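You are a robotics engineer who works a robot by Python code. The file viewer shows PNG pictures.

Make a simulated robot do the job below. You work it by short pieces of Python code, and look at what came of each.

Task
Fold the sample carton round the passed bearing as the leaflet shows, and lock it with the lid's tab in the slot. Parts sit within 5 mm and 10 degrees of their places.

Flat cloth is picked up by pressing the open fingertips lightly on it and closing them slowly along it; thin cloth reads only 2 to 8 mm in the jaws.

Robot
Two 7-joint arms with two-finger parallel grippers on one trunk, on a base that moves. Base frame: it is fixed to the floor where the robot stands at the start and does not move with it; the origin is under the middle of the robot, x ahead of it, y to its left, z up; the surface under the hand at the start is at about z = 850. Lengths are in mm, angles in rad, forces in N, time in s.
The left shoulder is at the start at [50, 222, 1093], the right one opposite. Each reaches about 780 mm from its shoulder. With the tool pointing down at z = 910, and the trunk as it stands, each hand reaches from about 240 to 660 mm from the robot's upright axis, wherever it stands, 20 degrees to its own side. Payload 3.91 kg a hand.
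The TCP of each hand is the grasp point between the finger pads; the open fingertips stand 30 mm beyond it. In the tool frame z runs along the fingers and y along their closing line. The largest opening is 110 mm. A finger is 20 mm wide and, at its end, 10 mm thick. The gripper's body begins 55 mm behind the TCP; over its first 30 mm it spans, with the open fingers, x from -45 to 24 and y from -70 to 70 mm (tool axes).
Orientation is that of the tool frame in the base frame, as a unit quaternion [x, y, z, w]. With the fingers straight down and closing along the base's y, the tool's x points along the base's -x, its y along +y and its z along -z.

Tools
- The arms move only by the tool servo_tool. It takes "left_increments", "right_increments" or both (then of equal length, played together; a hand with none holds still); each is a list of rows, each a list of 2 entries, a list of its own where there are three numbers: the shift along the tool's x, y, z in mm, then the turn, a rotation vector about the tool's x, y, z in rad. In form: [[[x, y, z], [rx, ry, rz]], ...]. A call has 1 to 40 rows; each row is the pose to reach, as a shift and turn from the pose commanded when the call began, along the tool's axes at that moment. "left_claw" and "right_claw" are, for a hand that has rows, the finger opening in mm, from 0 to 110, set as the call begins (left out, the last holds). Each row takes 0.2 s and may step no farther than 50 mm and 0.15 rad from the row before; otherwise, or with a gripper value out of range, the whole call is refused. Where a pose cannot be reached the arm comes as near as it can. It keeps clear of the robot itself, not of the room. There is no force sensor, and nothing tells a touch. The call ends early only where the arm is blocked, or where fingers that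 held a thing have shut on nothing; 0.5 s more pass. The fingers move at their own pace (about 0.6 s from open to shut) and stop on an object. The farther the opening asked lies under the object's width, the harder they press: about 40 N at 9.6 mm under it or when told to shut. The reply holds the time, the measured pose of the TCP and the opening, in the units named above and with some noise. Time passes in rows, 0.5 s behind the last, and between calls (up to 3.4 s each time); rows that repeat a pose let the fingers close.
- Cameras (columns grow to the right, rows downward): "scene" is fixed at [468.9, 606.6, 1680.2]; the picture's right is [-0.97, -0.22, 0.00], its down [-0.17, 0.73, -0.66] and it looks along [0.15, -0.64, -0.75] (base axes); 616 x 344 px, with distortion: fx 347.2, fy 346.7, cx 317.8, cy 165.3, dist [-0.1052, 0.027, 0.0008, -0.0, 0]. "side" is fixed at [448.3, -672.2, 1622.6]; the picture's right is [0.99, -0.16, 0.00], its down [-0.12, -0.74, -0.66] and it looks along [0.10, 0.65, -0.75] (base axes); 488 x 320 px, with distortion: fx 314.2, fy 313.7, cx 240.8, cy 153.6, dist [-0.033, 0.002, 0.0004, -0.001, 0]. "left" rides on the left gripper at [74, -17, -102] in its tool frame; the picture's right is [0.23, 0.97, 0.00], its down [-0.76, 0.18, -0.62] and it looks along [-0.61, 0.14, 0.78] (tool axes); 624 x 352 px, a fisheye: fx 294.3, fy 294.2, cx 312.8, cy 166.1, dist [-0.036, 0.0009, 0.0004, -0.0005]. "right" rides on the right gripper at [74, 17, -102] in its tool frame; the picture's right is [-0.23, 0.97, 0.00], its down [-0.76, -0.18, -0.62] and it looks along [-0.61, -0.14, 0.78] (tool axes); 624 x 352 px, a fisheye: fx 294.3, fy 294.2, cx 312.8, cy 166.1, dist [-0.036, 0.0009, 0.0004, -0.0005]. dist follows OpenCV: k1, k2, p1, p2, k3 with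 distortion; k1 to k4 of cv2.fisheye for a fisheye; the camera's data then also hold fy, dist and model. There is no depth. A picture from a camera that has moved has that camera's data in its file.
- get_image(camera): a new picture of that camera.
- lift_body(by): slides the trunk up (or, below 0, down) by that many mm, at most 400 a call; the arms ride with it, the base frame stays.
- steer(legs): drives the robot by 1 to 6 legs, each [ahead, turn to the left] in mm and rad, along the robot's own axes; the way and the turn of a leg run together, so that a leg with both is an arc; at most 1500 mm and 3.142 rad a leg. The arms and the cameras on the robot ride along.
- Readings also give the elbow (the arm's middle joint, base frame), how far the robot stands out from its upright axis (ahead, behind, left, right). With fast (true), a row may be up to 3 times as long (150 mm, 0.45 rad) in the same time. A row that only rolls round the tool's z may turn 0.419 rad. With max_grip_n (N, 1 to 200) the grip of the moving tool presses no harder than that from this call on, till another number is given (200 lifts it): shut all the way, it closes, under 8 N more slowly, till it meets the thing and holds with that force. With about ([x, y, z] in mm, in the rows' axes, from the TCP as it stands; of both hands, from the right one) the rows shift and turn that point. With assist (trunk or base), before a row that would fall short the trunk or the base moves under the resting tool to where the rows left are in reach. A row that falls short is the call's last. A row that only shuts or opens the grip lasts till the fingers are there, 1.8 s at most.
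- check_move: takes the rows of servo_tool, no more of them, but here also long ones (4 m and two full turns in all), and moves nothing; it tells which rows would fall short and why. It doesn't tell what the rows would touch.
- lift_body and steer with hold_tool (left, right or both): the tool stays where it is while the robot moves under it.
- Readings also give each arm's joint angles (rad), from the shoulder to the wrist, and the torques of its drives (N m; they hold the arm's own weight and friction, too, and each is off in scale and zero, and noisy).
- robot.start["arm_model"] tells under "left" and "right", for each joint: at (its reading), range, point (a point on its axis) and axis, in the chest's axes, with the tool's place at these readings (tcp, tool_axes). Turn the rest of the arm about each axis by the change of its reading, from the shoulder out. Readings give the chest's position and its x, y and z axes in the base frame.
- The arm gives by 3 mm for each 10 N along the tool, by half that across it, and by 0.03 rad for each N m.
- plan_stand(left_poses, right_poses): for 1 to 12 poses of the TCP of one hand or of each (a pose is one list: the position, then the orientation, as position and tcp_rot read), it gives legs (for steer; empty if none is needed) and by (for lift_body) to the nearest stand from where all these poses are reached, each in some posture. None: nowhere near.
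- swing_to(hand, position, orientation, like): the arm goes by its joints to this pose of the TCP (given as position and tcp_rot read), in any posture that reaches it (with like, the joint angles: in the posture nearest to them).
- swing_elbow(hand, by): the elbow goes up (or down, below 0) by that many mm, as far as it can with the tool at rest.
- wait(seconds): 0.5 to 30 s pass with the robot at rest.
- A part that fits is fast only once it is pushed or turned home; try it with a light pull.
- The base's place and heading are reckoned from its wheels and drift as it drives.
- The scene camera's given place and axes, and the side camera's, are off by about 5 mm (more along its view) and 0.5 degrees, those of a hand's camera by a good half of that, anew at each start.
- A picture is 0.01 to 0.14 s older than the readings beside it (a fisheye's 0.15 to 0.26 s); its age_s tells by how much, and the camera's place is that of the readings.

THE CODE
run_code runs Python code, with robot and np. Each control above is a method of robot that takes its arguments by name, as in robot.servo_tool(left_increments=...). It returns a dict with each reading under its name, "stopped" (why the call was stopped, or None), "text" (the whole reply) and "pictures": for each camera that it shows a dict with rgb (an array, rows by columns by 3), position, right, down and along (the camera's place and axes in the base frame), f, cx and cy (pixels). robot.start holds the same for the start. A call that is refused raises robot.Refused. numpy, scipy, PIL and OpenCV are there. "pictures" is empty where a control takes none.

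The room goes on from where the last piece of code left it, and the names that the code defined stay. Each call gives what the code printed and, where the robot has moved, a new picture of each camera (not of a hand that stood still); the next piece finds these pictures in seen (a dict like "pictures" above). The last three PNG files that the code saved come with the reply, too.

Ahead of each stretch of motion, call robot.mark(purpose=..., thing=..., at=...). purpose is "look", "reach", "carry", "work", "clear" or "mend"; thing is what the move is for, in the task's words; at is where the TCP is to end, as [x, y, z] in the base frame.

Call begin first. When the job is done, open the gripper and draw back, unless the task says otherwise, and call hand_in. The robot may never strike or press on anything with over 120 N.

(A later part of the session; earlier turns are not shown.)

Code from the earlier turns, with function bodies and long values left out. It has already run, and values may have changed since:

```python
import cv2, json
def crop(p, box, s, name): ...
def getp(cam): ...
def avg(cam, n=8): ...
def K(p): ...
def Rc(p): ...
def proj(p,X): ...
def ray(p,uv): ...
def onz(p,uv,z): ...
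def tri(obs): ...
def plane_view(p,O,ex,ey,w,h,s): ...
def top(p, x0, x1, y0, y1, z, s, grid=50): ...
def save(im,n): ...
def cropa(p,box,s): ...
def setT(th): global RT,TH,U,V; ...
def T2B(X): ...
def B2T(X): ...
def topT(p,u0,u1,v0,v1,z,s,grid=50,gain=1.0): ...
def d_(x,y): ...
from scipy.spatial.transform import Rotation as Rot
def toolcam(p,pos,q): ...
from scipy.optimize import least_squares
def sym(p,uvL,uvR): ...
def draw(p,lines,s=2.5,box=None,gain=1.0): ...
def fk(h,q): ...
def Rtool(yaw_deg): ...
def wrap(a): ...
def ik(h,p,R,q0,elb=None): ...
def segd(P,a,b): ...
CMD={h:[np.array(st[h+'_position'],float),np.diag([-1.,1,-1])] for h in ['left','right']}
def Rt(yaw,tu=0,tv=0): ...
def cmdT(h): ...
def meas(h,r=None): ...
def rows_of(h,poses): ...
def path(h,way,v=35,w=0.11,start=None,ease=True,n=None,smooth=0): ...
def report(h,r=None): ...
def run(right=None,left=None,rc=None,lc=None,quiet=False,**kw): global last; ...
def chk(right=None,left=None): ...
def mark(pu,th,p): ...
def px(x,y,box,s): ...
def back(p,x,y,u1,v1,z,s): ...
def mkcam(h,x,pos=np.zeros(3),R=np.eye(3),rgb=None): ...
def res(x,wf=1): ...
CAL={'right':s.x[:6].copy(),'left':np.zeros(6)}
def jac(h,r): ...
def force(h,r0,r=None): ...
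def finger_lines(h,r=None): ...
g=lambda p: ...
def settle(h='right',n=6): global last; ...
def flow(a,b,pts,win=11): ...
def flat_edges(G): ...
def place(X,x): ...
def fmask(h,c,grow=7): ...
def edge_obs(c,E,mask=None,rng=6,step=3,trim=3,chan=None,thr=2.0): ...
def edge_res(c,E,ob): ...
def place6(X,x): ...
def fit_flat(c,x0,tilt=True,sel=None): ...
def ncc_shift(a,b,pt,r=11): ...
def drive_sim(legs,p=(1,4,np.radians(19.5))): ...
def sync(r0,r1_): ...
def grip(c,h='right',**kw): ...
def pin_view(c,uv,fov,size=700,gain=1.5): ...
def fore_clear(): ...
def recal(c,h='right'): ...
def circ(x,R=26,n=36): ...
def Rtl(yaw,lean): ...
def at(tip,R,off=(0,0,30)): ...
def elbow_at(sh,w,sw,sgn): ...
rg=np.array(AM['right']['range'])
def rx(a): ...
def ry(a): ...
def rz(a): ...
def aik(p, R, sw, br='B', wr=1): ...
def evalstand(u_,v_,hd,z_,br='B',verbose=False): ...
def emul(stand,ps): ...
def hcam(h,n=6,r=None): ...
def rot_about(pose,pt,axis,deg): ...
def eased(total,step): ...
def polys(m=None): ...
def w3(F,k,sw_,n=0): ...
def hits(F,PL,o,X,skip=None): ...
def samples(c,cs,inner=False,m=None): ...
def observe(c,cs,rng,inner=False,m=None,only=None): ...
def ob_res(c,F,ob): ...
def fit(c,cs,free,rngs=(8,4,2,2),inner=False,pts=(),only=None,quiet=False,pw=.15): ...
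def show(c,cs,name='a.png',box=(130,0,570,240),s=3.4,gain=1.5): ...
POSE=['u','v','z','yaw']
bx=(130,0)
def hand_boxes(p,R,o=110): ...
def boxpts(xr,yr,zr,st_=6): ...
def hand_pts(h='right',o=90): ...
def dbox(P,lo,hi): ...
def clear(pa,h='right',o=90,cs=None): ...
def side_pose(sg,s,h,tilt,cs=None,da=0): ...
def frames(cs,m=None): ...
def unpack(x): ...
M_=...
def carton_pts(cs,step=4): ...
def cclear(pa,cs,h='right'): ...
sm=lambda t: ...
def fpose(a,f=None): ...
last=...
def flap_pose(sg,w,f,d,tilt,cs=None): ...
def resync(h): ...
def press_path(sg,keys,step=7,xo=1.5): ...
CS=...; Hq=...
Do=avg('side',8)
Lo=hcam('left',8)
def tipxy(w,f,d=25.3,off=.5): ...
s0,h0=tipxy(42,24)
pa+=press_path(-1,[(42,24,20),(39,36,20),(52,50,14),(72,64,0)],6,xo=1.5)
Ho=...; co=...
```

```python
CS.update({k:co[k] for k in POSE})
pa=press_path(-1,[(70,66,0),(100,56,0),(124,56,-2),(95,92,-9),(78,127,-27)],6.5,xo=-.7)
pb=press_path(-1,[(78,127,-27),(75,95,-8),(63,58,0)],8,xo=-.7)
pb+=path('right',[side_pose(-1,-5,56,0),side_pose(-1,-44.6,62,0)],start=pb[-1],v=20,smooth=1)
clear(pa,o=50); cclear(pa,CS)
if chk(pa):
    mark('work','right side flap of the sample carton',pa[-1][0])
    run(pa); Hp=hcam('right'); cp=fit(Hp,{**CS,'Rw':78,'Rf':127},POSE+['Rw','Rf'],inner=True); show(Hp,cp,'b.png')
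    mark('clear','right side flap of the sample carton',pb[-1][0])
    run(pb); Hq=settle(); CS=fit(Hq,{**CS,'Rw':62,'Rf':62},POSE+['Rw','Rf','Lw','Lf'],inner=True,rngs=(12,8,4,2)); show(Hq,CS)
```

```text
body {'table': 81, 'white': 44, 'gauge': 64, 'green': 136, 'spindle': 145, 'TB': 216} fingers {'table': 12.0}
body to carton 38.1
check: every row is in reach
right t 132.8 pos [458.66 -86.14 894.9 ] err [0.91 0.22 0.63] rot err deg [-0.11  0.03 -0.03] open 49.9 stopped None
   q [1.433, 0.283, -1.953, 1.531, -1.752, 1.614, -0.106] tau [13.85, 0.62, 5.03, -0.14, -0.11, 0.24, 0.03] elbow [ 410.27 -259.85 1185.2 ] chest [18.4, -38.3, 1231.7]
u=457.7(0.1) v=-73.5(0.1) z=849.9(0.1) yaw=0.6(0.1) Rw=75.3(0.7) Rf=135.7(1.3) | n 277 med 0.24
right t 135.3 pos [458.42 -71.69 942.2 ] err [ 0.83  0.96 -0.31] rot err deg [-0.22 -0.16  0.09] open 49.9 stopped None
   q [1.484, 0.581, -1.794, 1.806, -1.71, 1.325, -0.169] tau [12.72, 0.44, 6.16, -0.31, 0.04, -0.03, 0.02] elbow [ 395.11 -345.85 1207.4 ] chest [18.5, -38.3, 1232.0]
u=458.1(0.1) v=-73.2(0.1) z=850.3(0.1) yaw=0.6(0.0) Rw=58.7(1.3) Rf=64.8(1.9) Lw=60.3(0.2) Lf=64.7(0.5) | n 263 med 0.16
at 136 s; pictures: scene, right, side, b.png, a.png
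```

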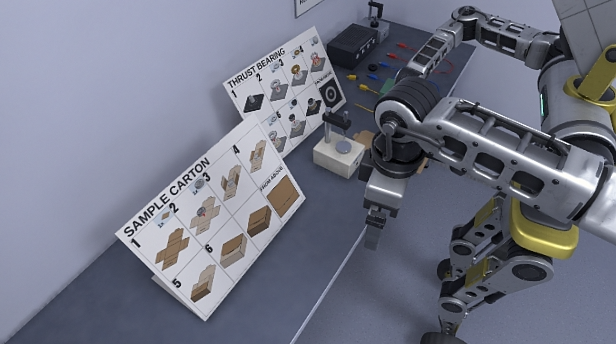

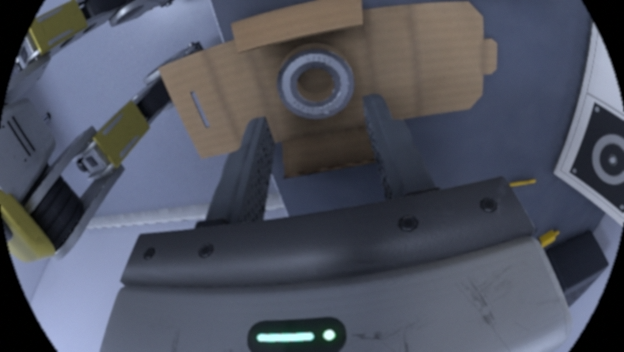

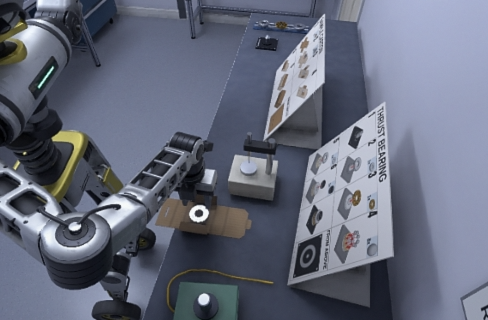

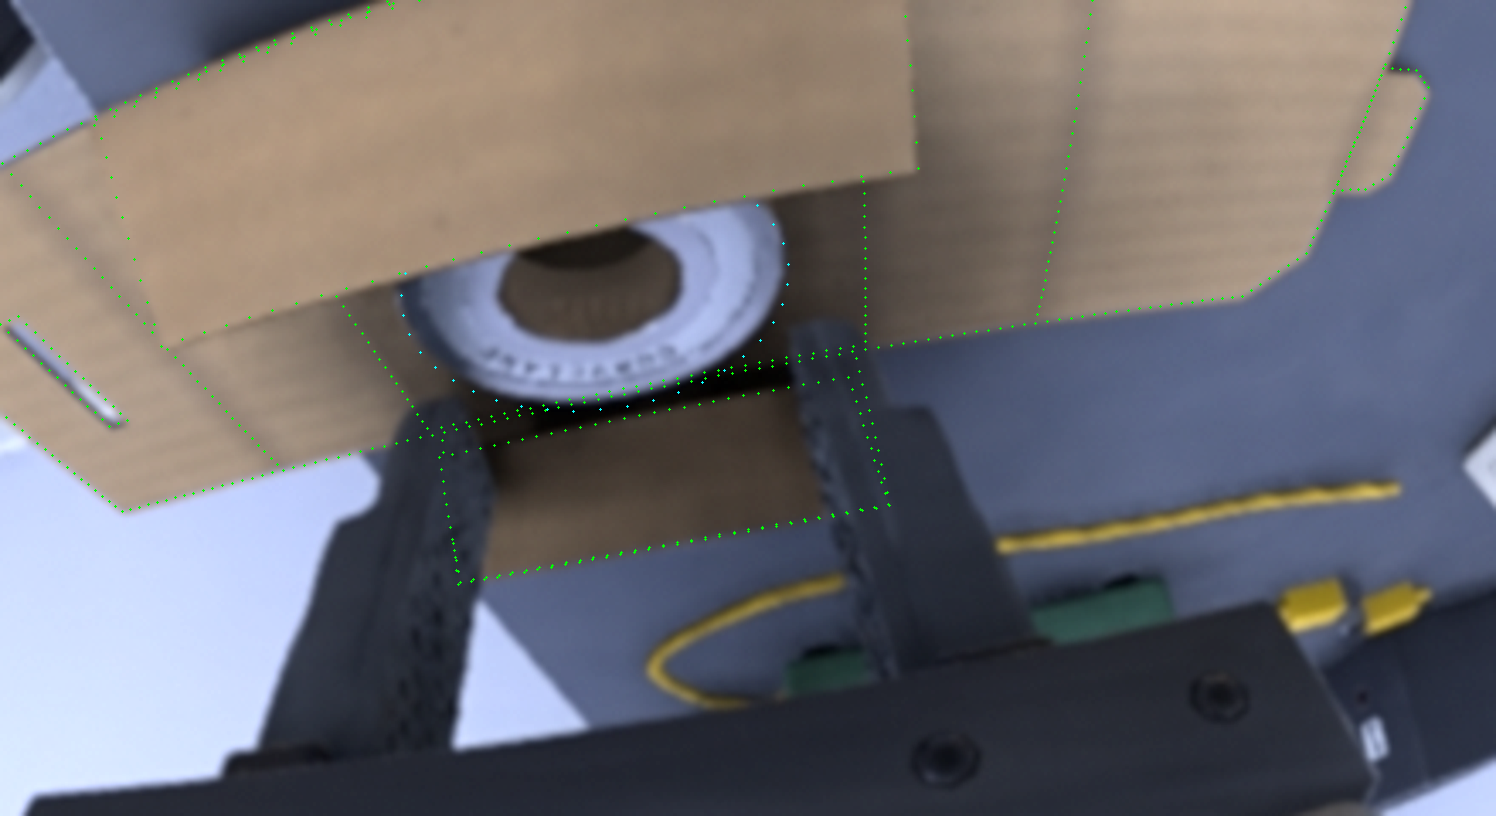

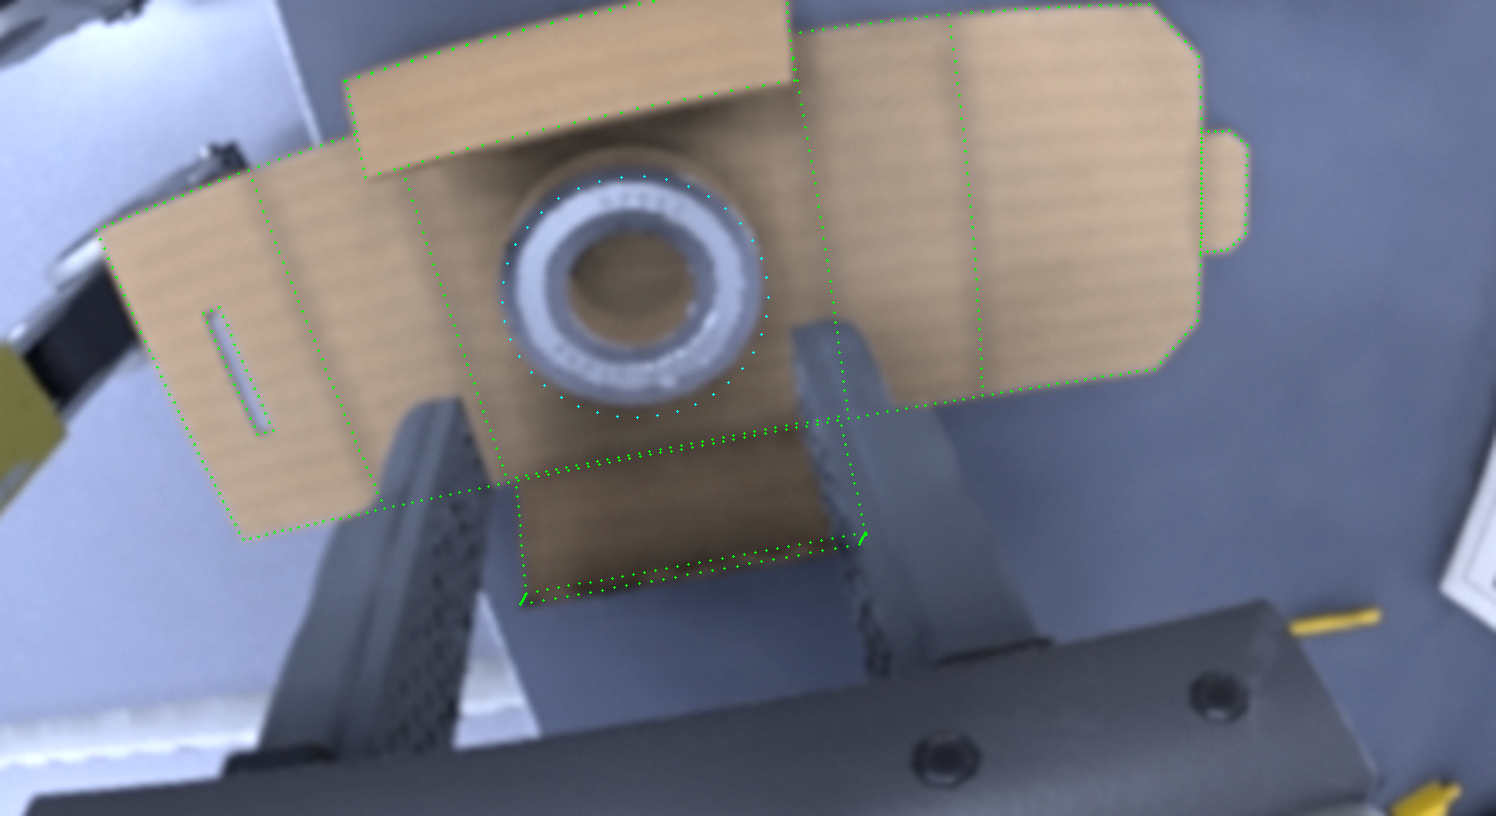

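```python
def bview(c,cs,s=9,hw=38,gain=1.4):
    F=frames(cs); o,B=F['base']
    im=plane_view(c,T2B(o+B@[hw,hw,15.7]),-T2B(B[:,1]),-T2B(B[:,0]),2*hw,2*hw,s); im=np.clip(im*float(gain),0,255).astype(np.uint8)
    for r_ in (26,12.5): cv2.circle(im,(hw*s,hw*s),int(r_*s),(0,255,255),1)
    return im
save(np.hstack([bview(Hq,CS),bview(Ho,co)]),'a.png')
FL=[([10,-55,30],px(596,92,(130,75),8),.5),([-10,-55,30],px(590,345,(130,75),8),1),([10,55,30],px(180,116,(390,115),8),1),([-10,55,30],px(80,324,(390,115),8),1)]
s=least_squares(lambda x:np.concatenate([(x[:3]-[.5,0,-1])/2*.5,x[3:]/.004*.5]+[w*(proj(mkcam('left',x),X)-uv) for X,uv,w in FL]),np.zeros(6)); print(s.x[:3],np.degrees(s.x[3:]),s.fun[6:]); CAL['left']=s.x.copy()
report('left')
```

```text
[-0.69  1.7   1.69] [ 0.1  -0.12 -0.27] [ 0.54 -0.71  0.18  0.88  0.48 -1.66 -0.86  1.2 ]
left t 135.8 pos [ 322.88  409.04 1237.7 ] err [ 0.29 -0.49  0.7 ] rot err deg [-0.1  -0.12 -0.01] open 110.0 stopped None
   q [-0.044, 2.248, 0.195, 1.78, 2.258, -1.545, 0.286] tau [6.57, 6.58, 4.55, -2.72, -0.07, 0.03, -0.08] elbow [  34.45  430.28 1419.6 ] chest [18.6, -38.4, 1232.0]
at 136 s; pictures: a.png
```

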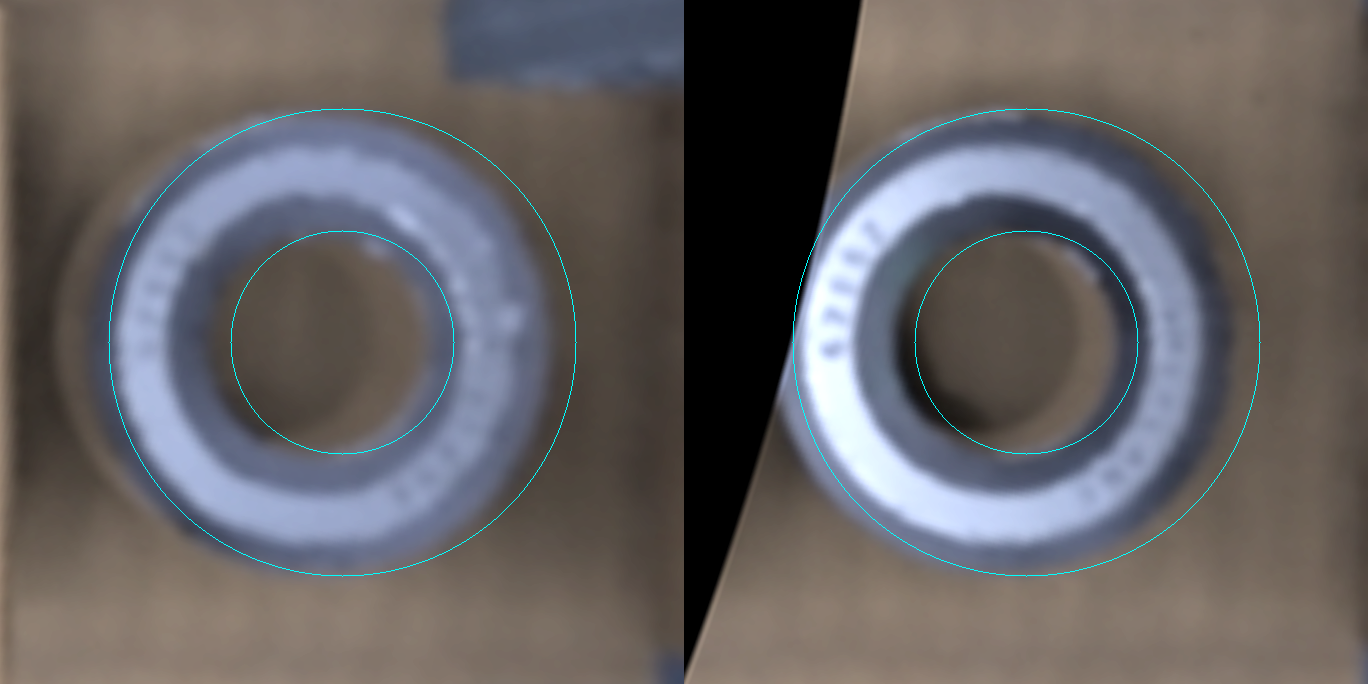

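```python
def cpt(a,b,h,cs=None):
    cs=cs or CS; return np.array([cs['u'],cs['v'],cs['z']])+rz(np.radians(cs['yaw']))@[a,b,h]
Rs=rz(np.radians(CS['yaw']))@Rt(-90.1,.25)
mark('mend','passed bearing',at(cpt(0,0,5),Rs)[0])
run(path('right',[at(cpt(-.2,2.6,25),Rs),at(cpt(-.2,2.6,5),Rs)],v=16),rc=62,max_grip_n=15,quiet=True)
grip(40)
assert 50<last['right_opening']<53
run([at(cpt(*x_),Rs) for x_ in [(-.2,2.6,7.2),(0,-.1,7.2),(0,-.1,4.7)]],quiet=True)
grip(62,quiet=True); Hr=hcam('right'); CS=fit(Hr,CS,POSE); save(bview(Hr,CS),'a.png')
def RL(tau): return rz(np.radians(CS['yaw']))@Rt(-180,0,-tau)
for mid in (-90,90):
    print(mid); chk(left=[([330,150,1100],Rt(mid)),at(cpt(-135,0,20),RL(45)),at(cpt(-105,0,-16),RL(45)),at(cpt(-80,0,35),RL(55)),at(cpt(-28,0,41),RL(68))])
```

```text
right t 138.7 pos [458.97 -70.22 885.1 ] err [ 1.13  0.54 -0.22] rot err deg [-0.22 -0.16  0.17] open 51.4 stopped None
   q [1.375, 0.541, -1.843, 1.716, -1.805, 1.232, -0.182] tau [12.86, 0.26, 5.75, 0.13, 0.06, -0.01, -0.01] elbow [ 396.01 -333.12 1176.3 ] chest [18.6, -38.4, 1232.0]
u=458.2(0.1) v=-72.7(0.0) z=849.9(0.1) yaw=0.6(0.0) | n 227 med 0.14
-90
check: left hand would fall short: row 2, 3, 4, 5 (row 2: joint 1, 2 at its end (1 is at the shoulder); short by 172.0 mm and 2.583 rad; another posture of the arm reaches the last pose; with assist the robot looks for a place from which the rows are in reach)
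90
check: left hand would fall short: row 2, 3, 4, 5 (row 2: joint 2, 7 at its end (1 is at the shoulder); short by 275.0 mm and 1.588 rad; another posture of the arm reaches the last pose; with assist the robot looks for a place from which the rows are in reach)
at 140 s; pictures: scene, right, side, a.png
```

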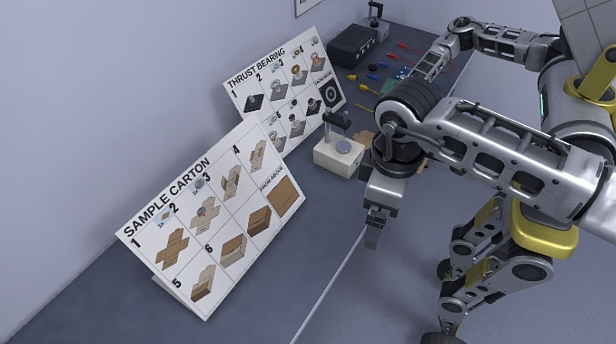

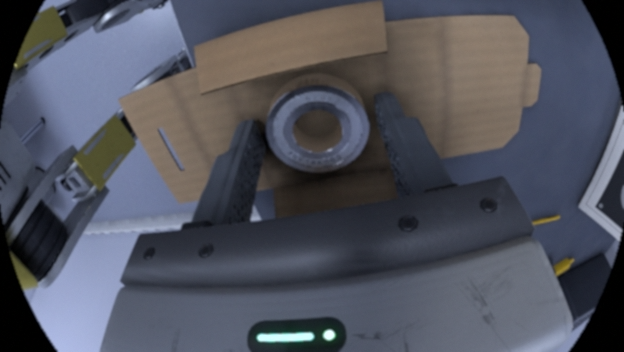

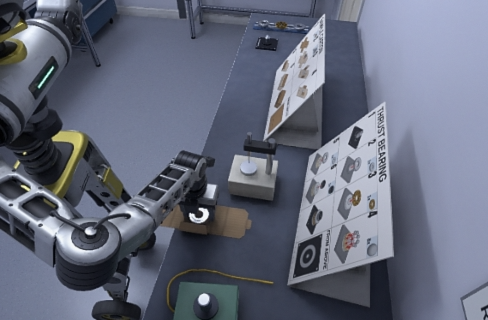

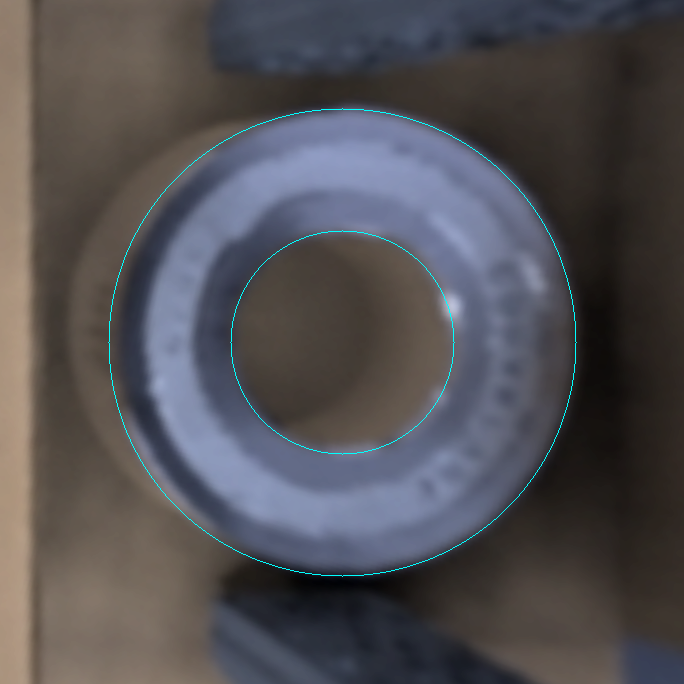

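```python
Sm=np.diag([1.,-1,1])
def chestpose(ps):
    Rn=RT.T@Rot.from_matrix(np.array(last['chest axes']).T).as_matrix(); return Rn.T@(ps[0]-B2T(last['chest position'])),Rn.T@ps[1]
def aikL(ps,sw,br='A',wr=1):
    p,R=chestpose(ps); return aik(Sm@p,Sm@R@Sm,sw,br,wr)
for ps in [at(cpt(-135,0,20),RL(45)),at(cpt(-105,0,-16),RL(45)),at(cpt(-80,0,35),RL(55)),at(cpt(-28,0,41),RL(68))]:
    p,R=chestpose(ps); print('wrist in chest',p-190*R[:,2])
    for sw in (60,90,120): 
        q=aikL(ps,sw); print('  ',sw,q,aikL(ps,sw,'A',-1)[4:],'elbow',fk('left',q)[2][3],np.linalg.norm(fk('left',q)[0]-p).round(1))
print(last['left_joint angles'])
tg=[at(cpt(-135,0,20),RL(45)),at(cpt(-105,0,-16),RL(45)),at(cpt(-80,0,35),RL(55)),at(cpt(-28,0,41),RL(68))]
for way in ([([300,400,1020],Rt(-60)),([300,200,960],Rt(-140,0,-20))],[([300,400,1000],Rt(0)),([300,200,960],Rt(-90,0,-20))],[([300,400,1020],Rt(60)),([300,200,960],Rt(140,0,-20))]):
    chk(left=way+tg)
```

```text
wrist in chest [ 128.26  -67.1  -206.56]
   60 [ 1.58 -0.53 -2.35  1.94 -2.38  1.52  2.63] [ 0.76 -1.52 -0.51] elbow [300.29  60.37 -12.89] 0.1
   90 [ 1.22 -0.25 -2.17  1.94 -2.7   1.77  2.27] [ 0.44 -1.77 -0.87] elbow [ 313.02  131.48 -107.67] 0.1
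   120 [ 0.84 -0.06 -1.92  1.94 -3.1   1.87  1.83] [ 0.04 -1.87 -1.31] elbow [ 266.19  186.48 -202.45] 0.1
wrist in chest [ 157.91  -71.65 -242.56]
   60 [ 1.47 -0.48 -2.43  1.8  -2.47  1.43  2.57] [ 0.67 -1.43 -0.58] elbow [304.85  72.36 -40.01] 0.1
   90 [ 1.16 -0.21 -2.2   1.8  -2.78  1.64  2.2 ] [ 0.36 -1.64 -0.94] elbow [ 309.23  144.64 -125.63] 0.1
   120 [ 0.8  -0.02 -1.9   1.8   3.13  1.71  1.79] [-0.01 -1.71 -1.35] elbow [ 259.13  196.91 -211.25] 0.1
wrist in chest [ 158.26  -71.7  -220.93]
   60 [ 1.53 -0.47 -2.37  1.86 -2.54  1.6   2.56] [ 0.6  -1.6  -0.59] elbow [308.95  76.   -23.89] 0.1
   90 [ 1.2  -0.2  -2.16  1.86 -2.89  1.77  2.17] [ 0.25 -1.77 -0.97] elbow [ 314.76  146.4  -114.7 ] 0.1
   120 [ 0.83 -0.02 -1.87  1.86  2.99  1.79  1.73] [-0.15 -1.79 -1.41] elbow [ 264.69  196.23 -205.51] 0.1
wrist in chest [ 186.17  -75.98 -258.71]
   60 [ 1.43 -0.44 -2.45  1.7  -2.76  1.68  2.51] [ 0.38 -1.68 -0.64] elbow [309.29  84.35 -52.57] 0.1
   90 [ 1.13 -0.18 -2.18  1.7   3.12  1.75  2.11] [-0.02 -1.75 -1.03] elbow [ 307.9   153.94 -133.53] 0.1
   120 [ 0.78 -0.01 -1.85  1.7   2.72  1.66  1.72] [-0.42 -1.66 -1.42] elbow [ 256.23  200.59 -214.48] 0.1
[-0.044, 2.248, 0.195, 1.78, 2.258, -1.545, 0.286]
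check: left hand would fall short: row 2, 3, 4, 5, 6 (row 2: joint 4 at its end (1 is at the shoulder); short by 42.0 mm and 0.279 rad; another posture of the arm reaches the last pose; with assist the robot looks for a place from which the rows are in reach)
check: left hand would fall short: row 2, 3, 4, 5, 6 (row 2: joint 4 at its end (1 is at the shoulder); short by 31.0 mm and 0.244 rad; another posture of the arm reaches the last pose; with assist the robot looks for a place from which the rows are in reach)
check: left hand would fall short: row 2, 3, 4, 5, 6 (row 2: joint 1, 7 at its end (1 is at the shoulder); short by 71.0 mm and 0.489 rad; another posture of the arm reaches the last pose; with assist the robot looks for a place from which the rows are in reach)
at 140 s; pictures: scene, side
```

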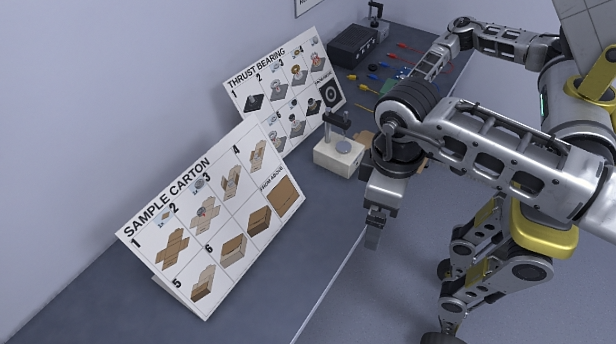

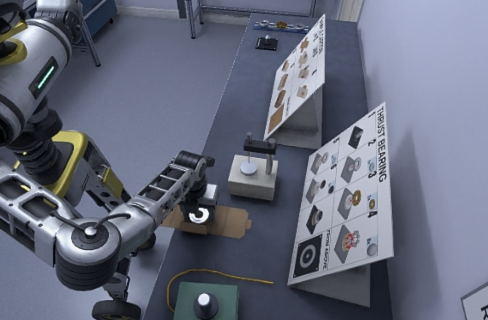

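```python
def RR(tau=0): return rz(np.radians(CS['yaw']))@Rt(-180.1,.2,tau)
pa=path('right',[at(cpt(0,0,58),Rs),at(cpt(22,0,60),RR()),at(cpt(22,0,42),RR())],v=25,w=.135,smooth=1)
clear(pa,o=110)
tgt=(np.array([290,110,1000.]),RL(42)); ql=aikL(tgt,110,'A',-1); print(ql)
Rn=RT.T@Rot.from_matrix(np.array(last['chest axes']).T).as_matrix(); cn=B2T(last['chest position'])
sw_=[(lambda o:(cn+Rn@o[0],Rn@o[1]))(fk('left',q)) for q in np.linspace(last['left_joint angles'],ql,9)]
print(np.array([p for p,R in sw_]).round().T); clear(sw_,'left',110)
if chk(pa):
    mark('reach','side walls and side flaps of the sample carton',at(cpt(22,0,31),RR())[0])
    run(pa,rc=110,max_grip_n=200); Hs=settle(); CS=fit(Hs,CS,POSE+['Lw','Lf','Rw','Rf'],inner=True); show(Hs,CS)
```

```text
body {'table': 105, 'white': 70, 'gauge': 50, 'green': 149, 'spindle': 159, 'TB': 208} fingers {'table': 20.3}
[ 1.02  0.61 -1.71  2.68  0.21 -1.92 -1.47]
[[ 323.  275.  244.  234.  243.  265.  287.  298.  290.]
 [ 409.  457.  464.  440.  391.  327.  254.  178.  110.]
 [1236. 1161. 1083. 1015.  966.  941.  941.  963. 1000.]]
body {'table': 155, 'white': 232, 'gauge': 241, 'green': 408, 'spindle': 432, 'TB': 404} fingers {}
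check: every row is in reach
right t 143.9 pos [481.51 -73.38 922.  ] err [ 1.3  -0.81  0.12] rot err deg [0.03 0.04 0.03] open 109.8 stopped None
   q [1.396, 0.562, -1.735, 1.686, -1.749, 1.332, 1.312] tau [13.21, -0.04, 5.98, -0.13, 0.0, -0.04, -0.06] elbow [ 390.59 -339.07 1186.8 ] chest [18.5, -38.4, 1231.6]
u=458.2(0.2) v=-73.3(0.1) z=849.8(0.2) yaw=0.5(0.1) Lw=59.1(0.4) Lf=64.0(0.6) Rw=57.7(0.4) Rf=66.4(0.7) | n 245 med 0.21
at 144 s; pictures: scene, right, side, a.png
```

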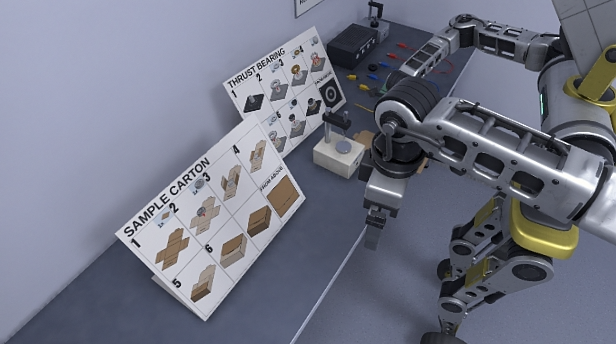

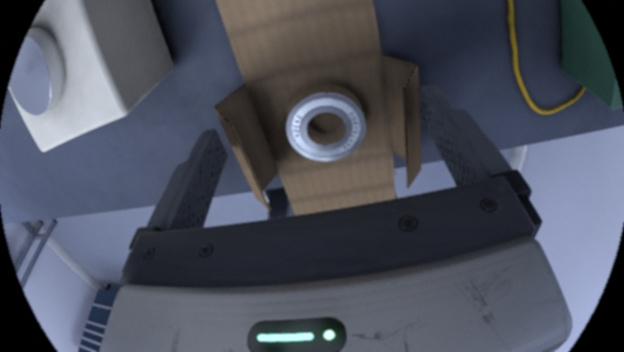

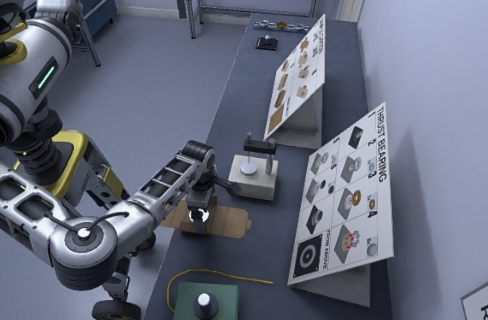

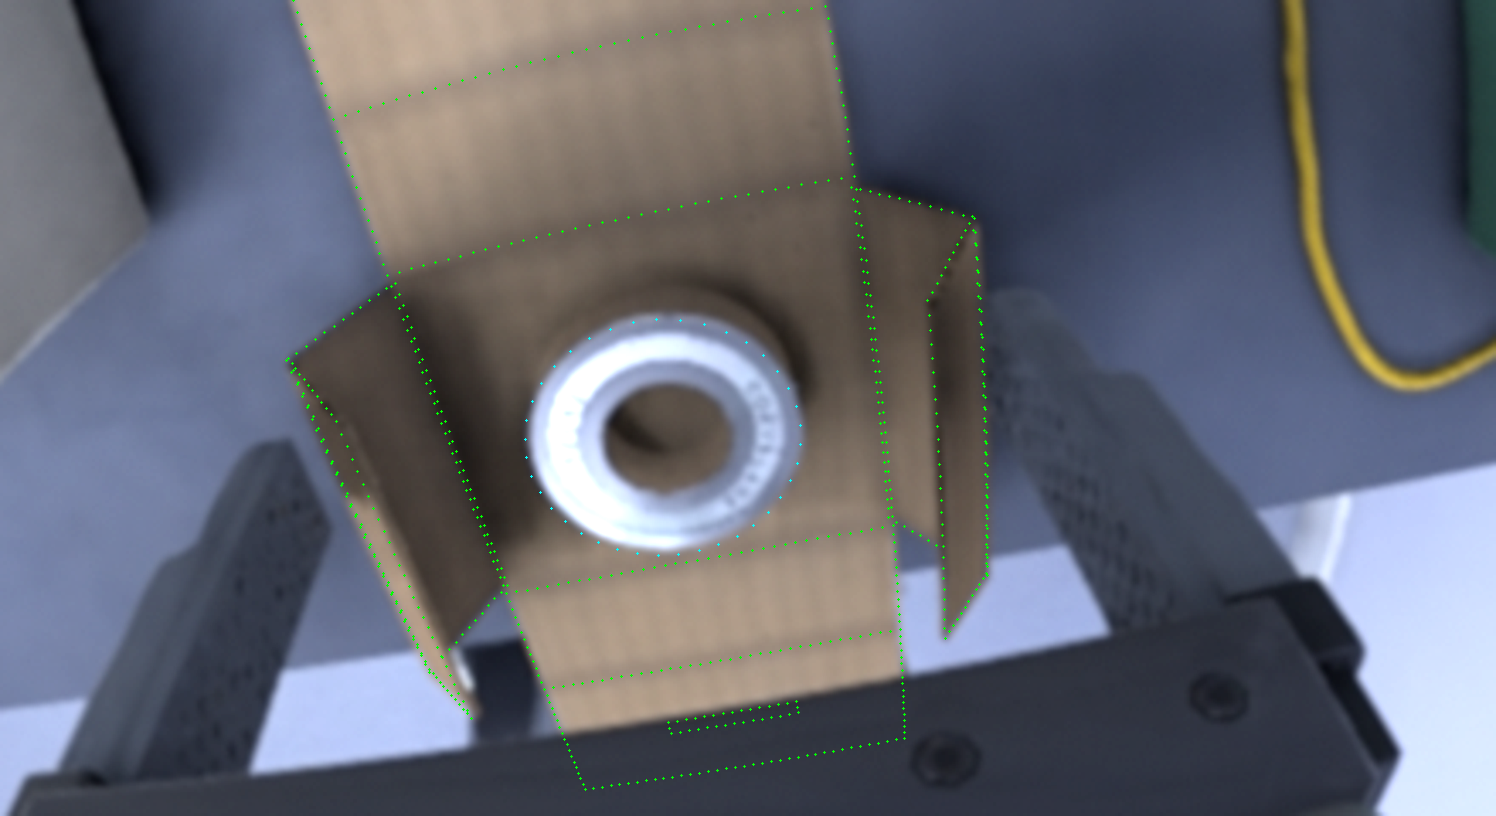

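```python
tgt=(np.array([285,-50,940.]),RL(42)); ql=aikL(tgt,100,'A',-1); print(ql)
sw_=[(lambda o:(cn+Rn@o[0],Rn@o[1]))(fk('left',q)) for q in np.linspace(last['left_joint angles'],ql,9)]
print(np.array([p for p,R in sw_]).round().T); clear(sw_,'left',110)
if max(p[0] for p,R in sw_)<370:
    mark('reach','front panel of the sample carton',at(cpt(-105,0,-16),RL(45))[0])
    try:
        last=robot.swing_to(hand='left',position=T2B(tgt[0]).tolist(),orientation=Rot.from_matrix(RT@tgt[1]).as_quat().tolist(),like=ql.tolist())
        CMD['left']=[T2B(tgt[0]),RT@tgt[1]]; print(last['text']); report('left'); report('right')
    except robot.Refused as e: print(e)
```

```text
[ 1.19 -0.12 -2.    2.16  0.45 -1.93 -1.  ]
[[ 323.  279.  259.  263.  280.  300.  310.  306.  285.]
 [ 409.  462.  450.  388.  297.  197.  101.   17.  -50.]
 [1236. 1145. 1040.  953.  899.  880.  888.  912.  940.]]
body {'table': 75, 'white': 156, 'gauge': 183, 'green': 278, 'spindle': 316, 'TB': 333} fingers {}
it found no way there; nothing moved
at 144 s; pictures: scene, side
```

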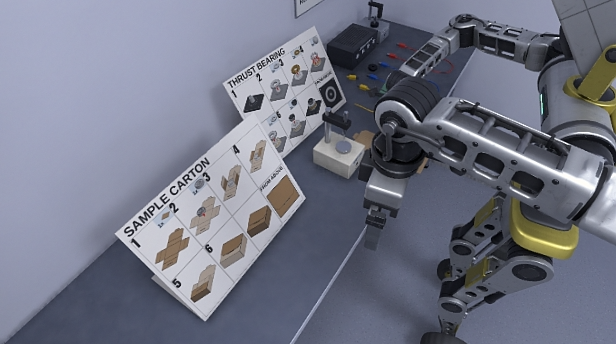

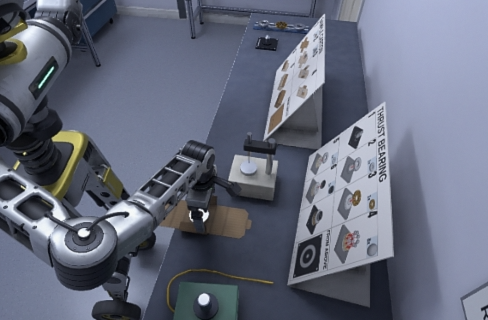

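```python
cands=[]
for v_ in (-60,0,60,120):
  for z_ in (880,900,930):
    for sw in (80,100):
        tgt=(np.array([295,v_,z_*1.]),RL(42)); ql=aikL(tgt,sw,'A',-1)
        P_=np.array([cn+Rn@fk('left',q)[0] for q in np.linspace(last['left_joint angles'],ql,15)])
        mg=np.minimum(ql-rg[:,0],rg[:,1]-ql).min(); dev=segd(P_,P_[0],P_[-1]).max(); sink=z_-P_[:,2].min()
        print(v_,z_,sw,round(mg,2),int(dev),int(sink),int(P_[:,0].max()))
        if mg>.1 and dev<190 and sink<42: cands.append((tgt,ql))
for tgt,ql in cands[:4]:
    try:
        last=robot.swing_to(hand='left',position=T2B(tgt[0]).tolist(),orientation=Rot.from_matrix(RT@tgt[1]).as_quat().tolist(),like=ql.tolist())
        CMD['left']=[T2B(tgt[0]),RT@tgt[1]]; print(last['text']); report('left'); report('right'); break
    except robot.Refused as e: print(tgt[0],e)
```

```text
-60 880 80 0.1 219 23 322
-60 880 100 0.22 253 52 322
-60 900 80 0.11 213 23 322
-60 900 100 0.18 247 55 322
-60 930 80 0.13 203 24 329
-60 930 100 0.12 239 60 322
0 880 80 0.25 213 22 322
0 880 100 0.23 244 44 322
0 900 80 0.3 207 23 322
0 900 100 0.19 238 47 322
0 930 80 0.24 198 25 322
0 930 100 0.13 230 51 322
60 880 80 0.19 214 26 322
60 880 100 0.23 241 38 322
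60 900 80 0.18 208 27 322
60 900 100 0.18 236 41 322
60 930 80 0.1 200 30 322
60 930 100 0.1 227 47 322
120 880 80 0.14 221 27 322
120 880 100 0.14 243 31 322
120 900 80 0.08 216 30 322
120 900 100 0.08 238 34 322
120 930 80 -0.01 207 34 322
120 930 100 -0.01 229 40 322
at 144 s; pictures: none, as the robot has not moved
```

```python
cands=[]
for u_ in (290,320):
 for v_ in (-50,-15,20):
  for z_ in (930,960,990):
    for sw in (68,78):
      for tau in (30,42):
        tgt=(np.array([u_,v_,z_*1.]),RL(tau)); ql=aikL(tgt,sw,'A',-1)
        P_=np.array([cn+Rn@fk('left',q)[0] for q in np.linspace(last['left_joint angles'],ql,15)])
        mg=np.minimum(ql-rg[:,0],rg[:,1]-ql).min(); dev=segd(P_,P_[0],P_[-1]).max(); sink=z_-P_[:,2].min()
        if mg>.08 and dev<185 and sink<40: cands.append((np.linalg.norm(tgt[0]-[310,-73,880])+2*(45-tau),tgt,ql,(u_,v_,z_,sw,tau,round(mg,2),int(dev),int(sink))))
cands.sort(key=lambda c:c[0]); print([c[3] for c in cands[:6]])
for _,tgt,ql,inf in cands[:6]:
    try:
        last=robot.swing_to(hand='left',position=T2B(tgt[0]).tolist(),orientation=Rot.from_matrix(RT@tgt[1]).as_quat().tolist(),like=ql.tolist())
        CMD['left']=[T2B(tgt[0]),RT@tgt[1]]; print(inf,last['text']); report('left'); report('right'); break
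    except robot.Refused as e: print(tgt[0],e)
```

```text
[(290, -15, 930, 68, 42, np.float64(0.14), 178, 2), (320, -50, 930, 68, 30, np.float64(0.2), 172, 0), (290, -50, 930, 68, 30, np.float64(0.14), 166, 0), (290, -50, 930, 78, 30, np.float64(0.22), 180, 0), (320, -50, 960, 68, 42, np.float64(0.14), 179, 4), (320, -15, 960, 68, 42, np.float64(0.25), 176, 7)]
[290. -15. 930.] it found no way there; nothing moved
(320, -50, 930, 68, 30, np.float64(0.2), 172, 0) t: 149.6
left_position: [285.3, -153.2, 931.8]
left_tcp_rot: [0.953, -0.159, 0.255, 0.044]
left_opening: 110.0
left_joint angles: [1.62, -0.192, -2.105, 2.054, 0.899, -1.391, -0.85]
left_joint torques: [9.19, -0.68, 4.95, 0.84, -0.37, -0.29, -0.11]
left_elbow: [379.5, 45.2, 1237.4]
right_position: [429.4, -229.8, 922.1]
right_tcp_rot: [0.986, -0.165, 0.001, -0.002]
right_opening: 109.8
right_joint angles: [1.395, 0.562, -1.737, 1.686, -1.751, 1.33, 1.311]
right_joint torques: [13.41, 0.18, 6.19, 0.27, 0.04, 0.0, 0.0]
right_elbow: [255.6, -450.7, 1183.8]
trunk travel left (down, up): [-474.0, 9.0]
robot x, y, heading: [20.1, -38.7, -0.181]
stands out: [535.0, 293.0, 293.0, 428.0]
chest position: [18.5, -37.5, 1233.5]
chest axes: [[0.9841, -0.1774, 0.0], [0.1774, 0.9841, 0.0], [0.0, 0.0, 1.0]]
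left t 149.6 pos [320.07 -49.18 931.8 ] err [0.07 0.82 1.8 ] rot err deg [-0.16  0.01 -0.02] open 110.0 stopped None
   q [1.62, -0.192, -2.105, 2.054, 0.899, -1.391, -0.85] tau [9.19, -0.68, 4.95, 0.84, -0.37, -0.29, -0.11] elbow [ 342.64  169.29 1237.4 ] chest [18.5, -37.5, 1233.5]
right t 149.6 pos [481.48 -73.28 922.1 ] err [ 1.27 -0.71  0.22] rot err deg [ 0.05 -0.08  0.03] open 109.8 stopped None
   q [1.395, 0.562, -1.737, 1.686, -1.751, 1.33, 1.311] tau [13.41, 0.18, 6.19, 0.27, 0.04, 0.0, 0.0] elbow [ 391.39 -339.53 1183.8 ] chest [18.5, -37.5, 1233.5]
at 150 s; pictures: scene, left, side
```

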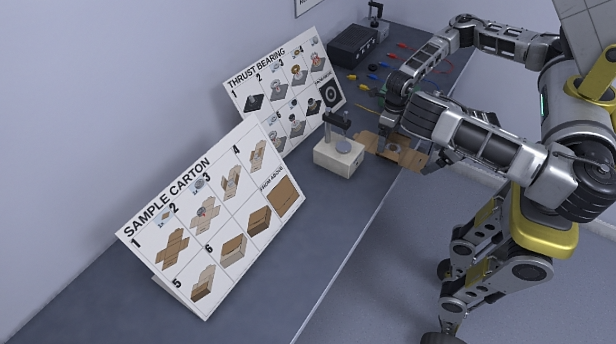

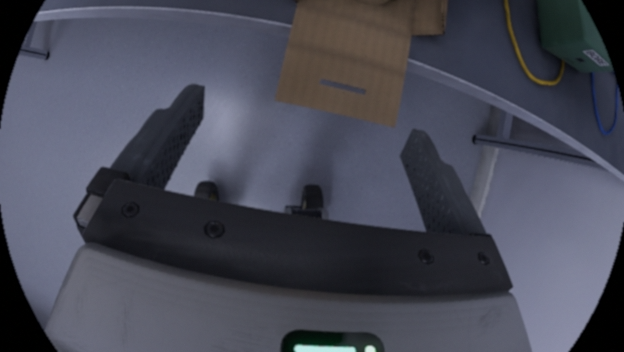

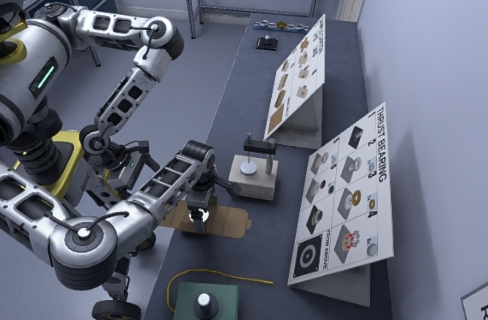

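```python
def lcam(n=6):
    c=hcam('left',n); c['hand']='left'; return c
La=lcam(); cL=fit(La,{**CS,'u':CS['u']+1},POSE,rngs=(12,8,4,2)); show(La,cL)
OFFL=np.array([cL[k]-CS[k] for k in 'uvz']); print(OFFL)
def Lpose(w,f,tau,dl=12,press=0,push=0):
    F=frames({**CS,'Fw':w,'Ff':f}); R=RL(tau); ab=w+f
    if ab<=90-tau: X=w3(F,'Ff',(41,0),-.7); off=(10,0,30-dl)
    elif ab<=180-tau: X=w3(F,'Ff',(41-dl,0),-.7); off=(10,0,30)
    else: X=w3(F,'Ff',(21-dl,0),-.7); off=(-10,0,30)
    return at(X+OFFL+[push,0,-press],R,off)
def interp(keys,fn,step=7,rs=6):
    out=[]
    for a,b in zip(keys,keys[1:]):
        a=np.array(a,float); b=np.array(b,float); P=[fn(*(a+(b-a)*t)) for t in np.linspace(0,1,9)]
        n=int(np.ceil(max(sum(np.linalg.norm(p[0]-q[0]) for p,q in zip(P,P[1:]))/step,np.degrees(Rot.from_matrix(P[0][1].T@P[-1][1]).magnitude())/rs,1e-3)))
        out+=[fn(*(a+(b-a)*t)) for t in np.arange(1,n+1)/n]
    return out
KL=[(0,0,42),(14,8,42),(34,14,44),(58,32,50),(80,50,56),(89,68,62),(90,89,66)]
pl=interp(KL,Lpose,8); p0=Lpose(0,0,42,press=6,push=-1)
pin=path('left',[at(cpt(-128,0,10)+OFFL,RL(40)),Lpose(0,0,42,press=9,push=-14),p0],v=20,smooth=1)
print(len(pl),len(pin)); clear(pin+pl,'left',62); chk(left=pin+pl)
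```

```text
u=458.3(0.1) v=-74.0(0.1) z=850.2(0.3) yaw=-0.1(0.1) | n 139 med 0.19
[ 0.09 -0.69  0.4 ]
17 7
body {'table': 78, 'white': 167, 'gauge': 200, 'green': 181, 'spindle': 221, 'TB': 347} fingers {}
check: every row is in reach
at 150 s; pictures: scene, side, a.png
```

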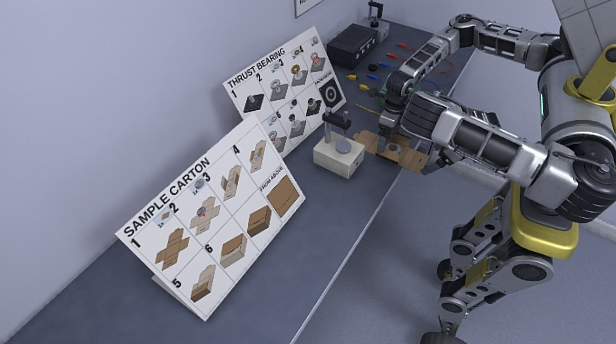

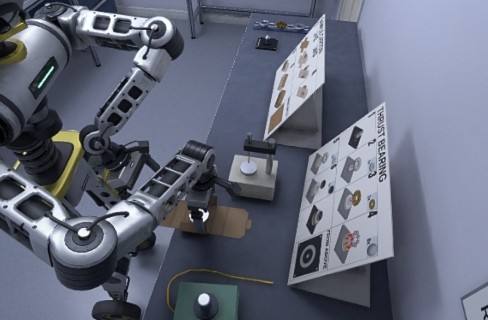

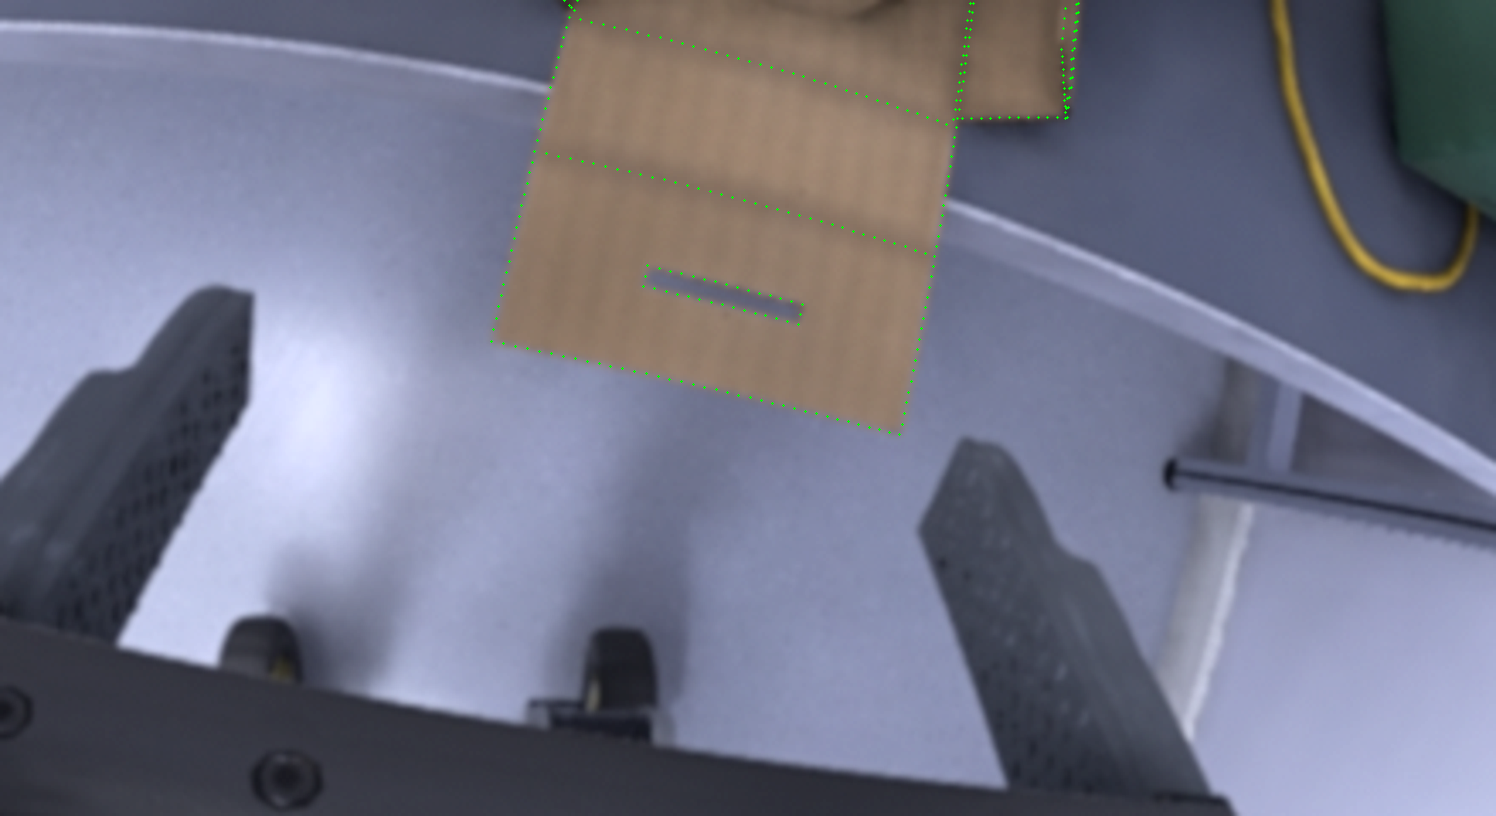

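```python
mark('reach','side walls and front panel of the sample carton',at(cpt(22,0,31.8),RR())[0])
run(right=path('right',[at(cpt(22,0,31.8),RR())],n=len(pin)),left=pin,lc=62)
mark('work','side walls and side flaps of the sample carton',at(cpt(22,0,28),RR())[0])
grip(72,max_grip_n=7)
run([at(cpt(22,0,29.5),RR()),at(cpt(22,0,27.8),RR())])
Ht=settle(); ct=fit(Ht,{**CS,'Lw':90,'Lf':90,'Rw':90,'Rf':90},POSE+['Lw','Lf','Rw','Rf'],inner=True); show(Ht,ct); print(last['chest axes'])
```

```text
right t 151.3 pos [482.   -73.84 913.2 ] err [ 1.75 -0.64  1.56] rot err deg [0.03 0.04 0.06] open 109.8 stopped None
   q [1.379, 0.559, -1.745, 1.674, -1.765, 1.312, 1.309] tau [13.48, -0.14, 5.99, -0.11, 0.01, -0.02, -0.01] elbow [ 391.22 -337.25 1177.1 ] chest [19.2, -37.3, 1232.2]
left t 151.3 pos [325.72 -73.81 850.8 ] err [1.15 1.43 0.57] rot err deg [-0.04  0.05  0.08] open 61.9 stopped None
   q [1.166, -0.218, -2.196, 1.794, 0.412, -1.606, -0.934] tau [8.6, -3.35, 4.6, 2.78, -0.65, -0.27, -0.09] elbow [ 313.08  162.32 1109.5 ] chest [19.2, -37.3, 1232.2]
right t 154.2 pos [482.16 -74.   913.5 ] err [ 1.91 -0.8   1.86] rot err deg [ 0.05 -0.08  0.06] open 74.2 stopped None
   q [1.379, 0.559, -1.744, 1.676, -1.766, 1.314, 1.309] tau [13.39, 0.66, 5.75, 0.3, 0.1, 0.01, 0.03] elbow [ 391.22 -337.25 1177.1 ] chest [19.2, -37.4, 1232.2]
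right t 155.2 pos [481.15 -72.66 911.6 ] err [0.9  0.55 3.96] rot err deg [ 0.05 -0.08  0.06] open 71.4 stopped None
   q [1.375, 0.555, -1.745, 1.67, -1.77, 1.311, 1.309] tau [10.7, 0.18, 4.37, -0.68, -0.11, -0.11, 0.01] elbow [ 393.28 -337.37 1177.7 ] chest [18.7, -37.1, 1232.4]
u=457.6(0.2) v=-74.0(0.1) z=847.4(0.2) yaw=0.5(0.1) Lw=90.3(0.3) Lf=89.8(1.3) Rw=94.2(0.3) Rf=85.5(1.6) | n 149 med 0.17
[[0.9841, -0.1774, 0.0005], [0.1774, 0.9841, -0.0001], [-0.0005, 0.0002, 1.0]]
at 156 s; pictures: scene, right, left, side, a.png
```

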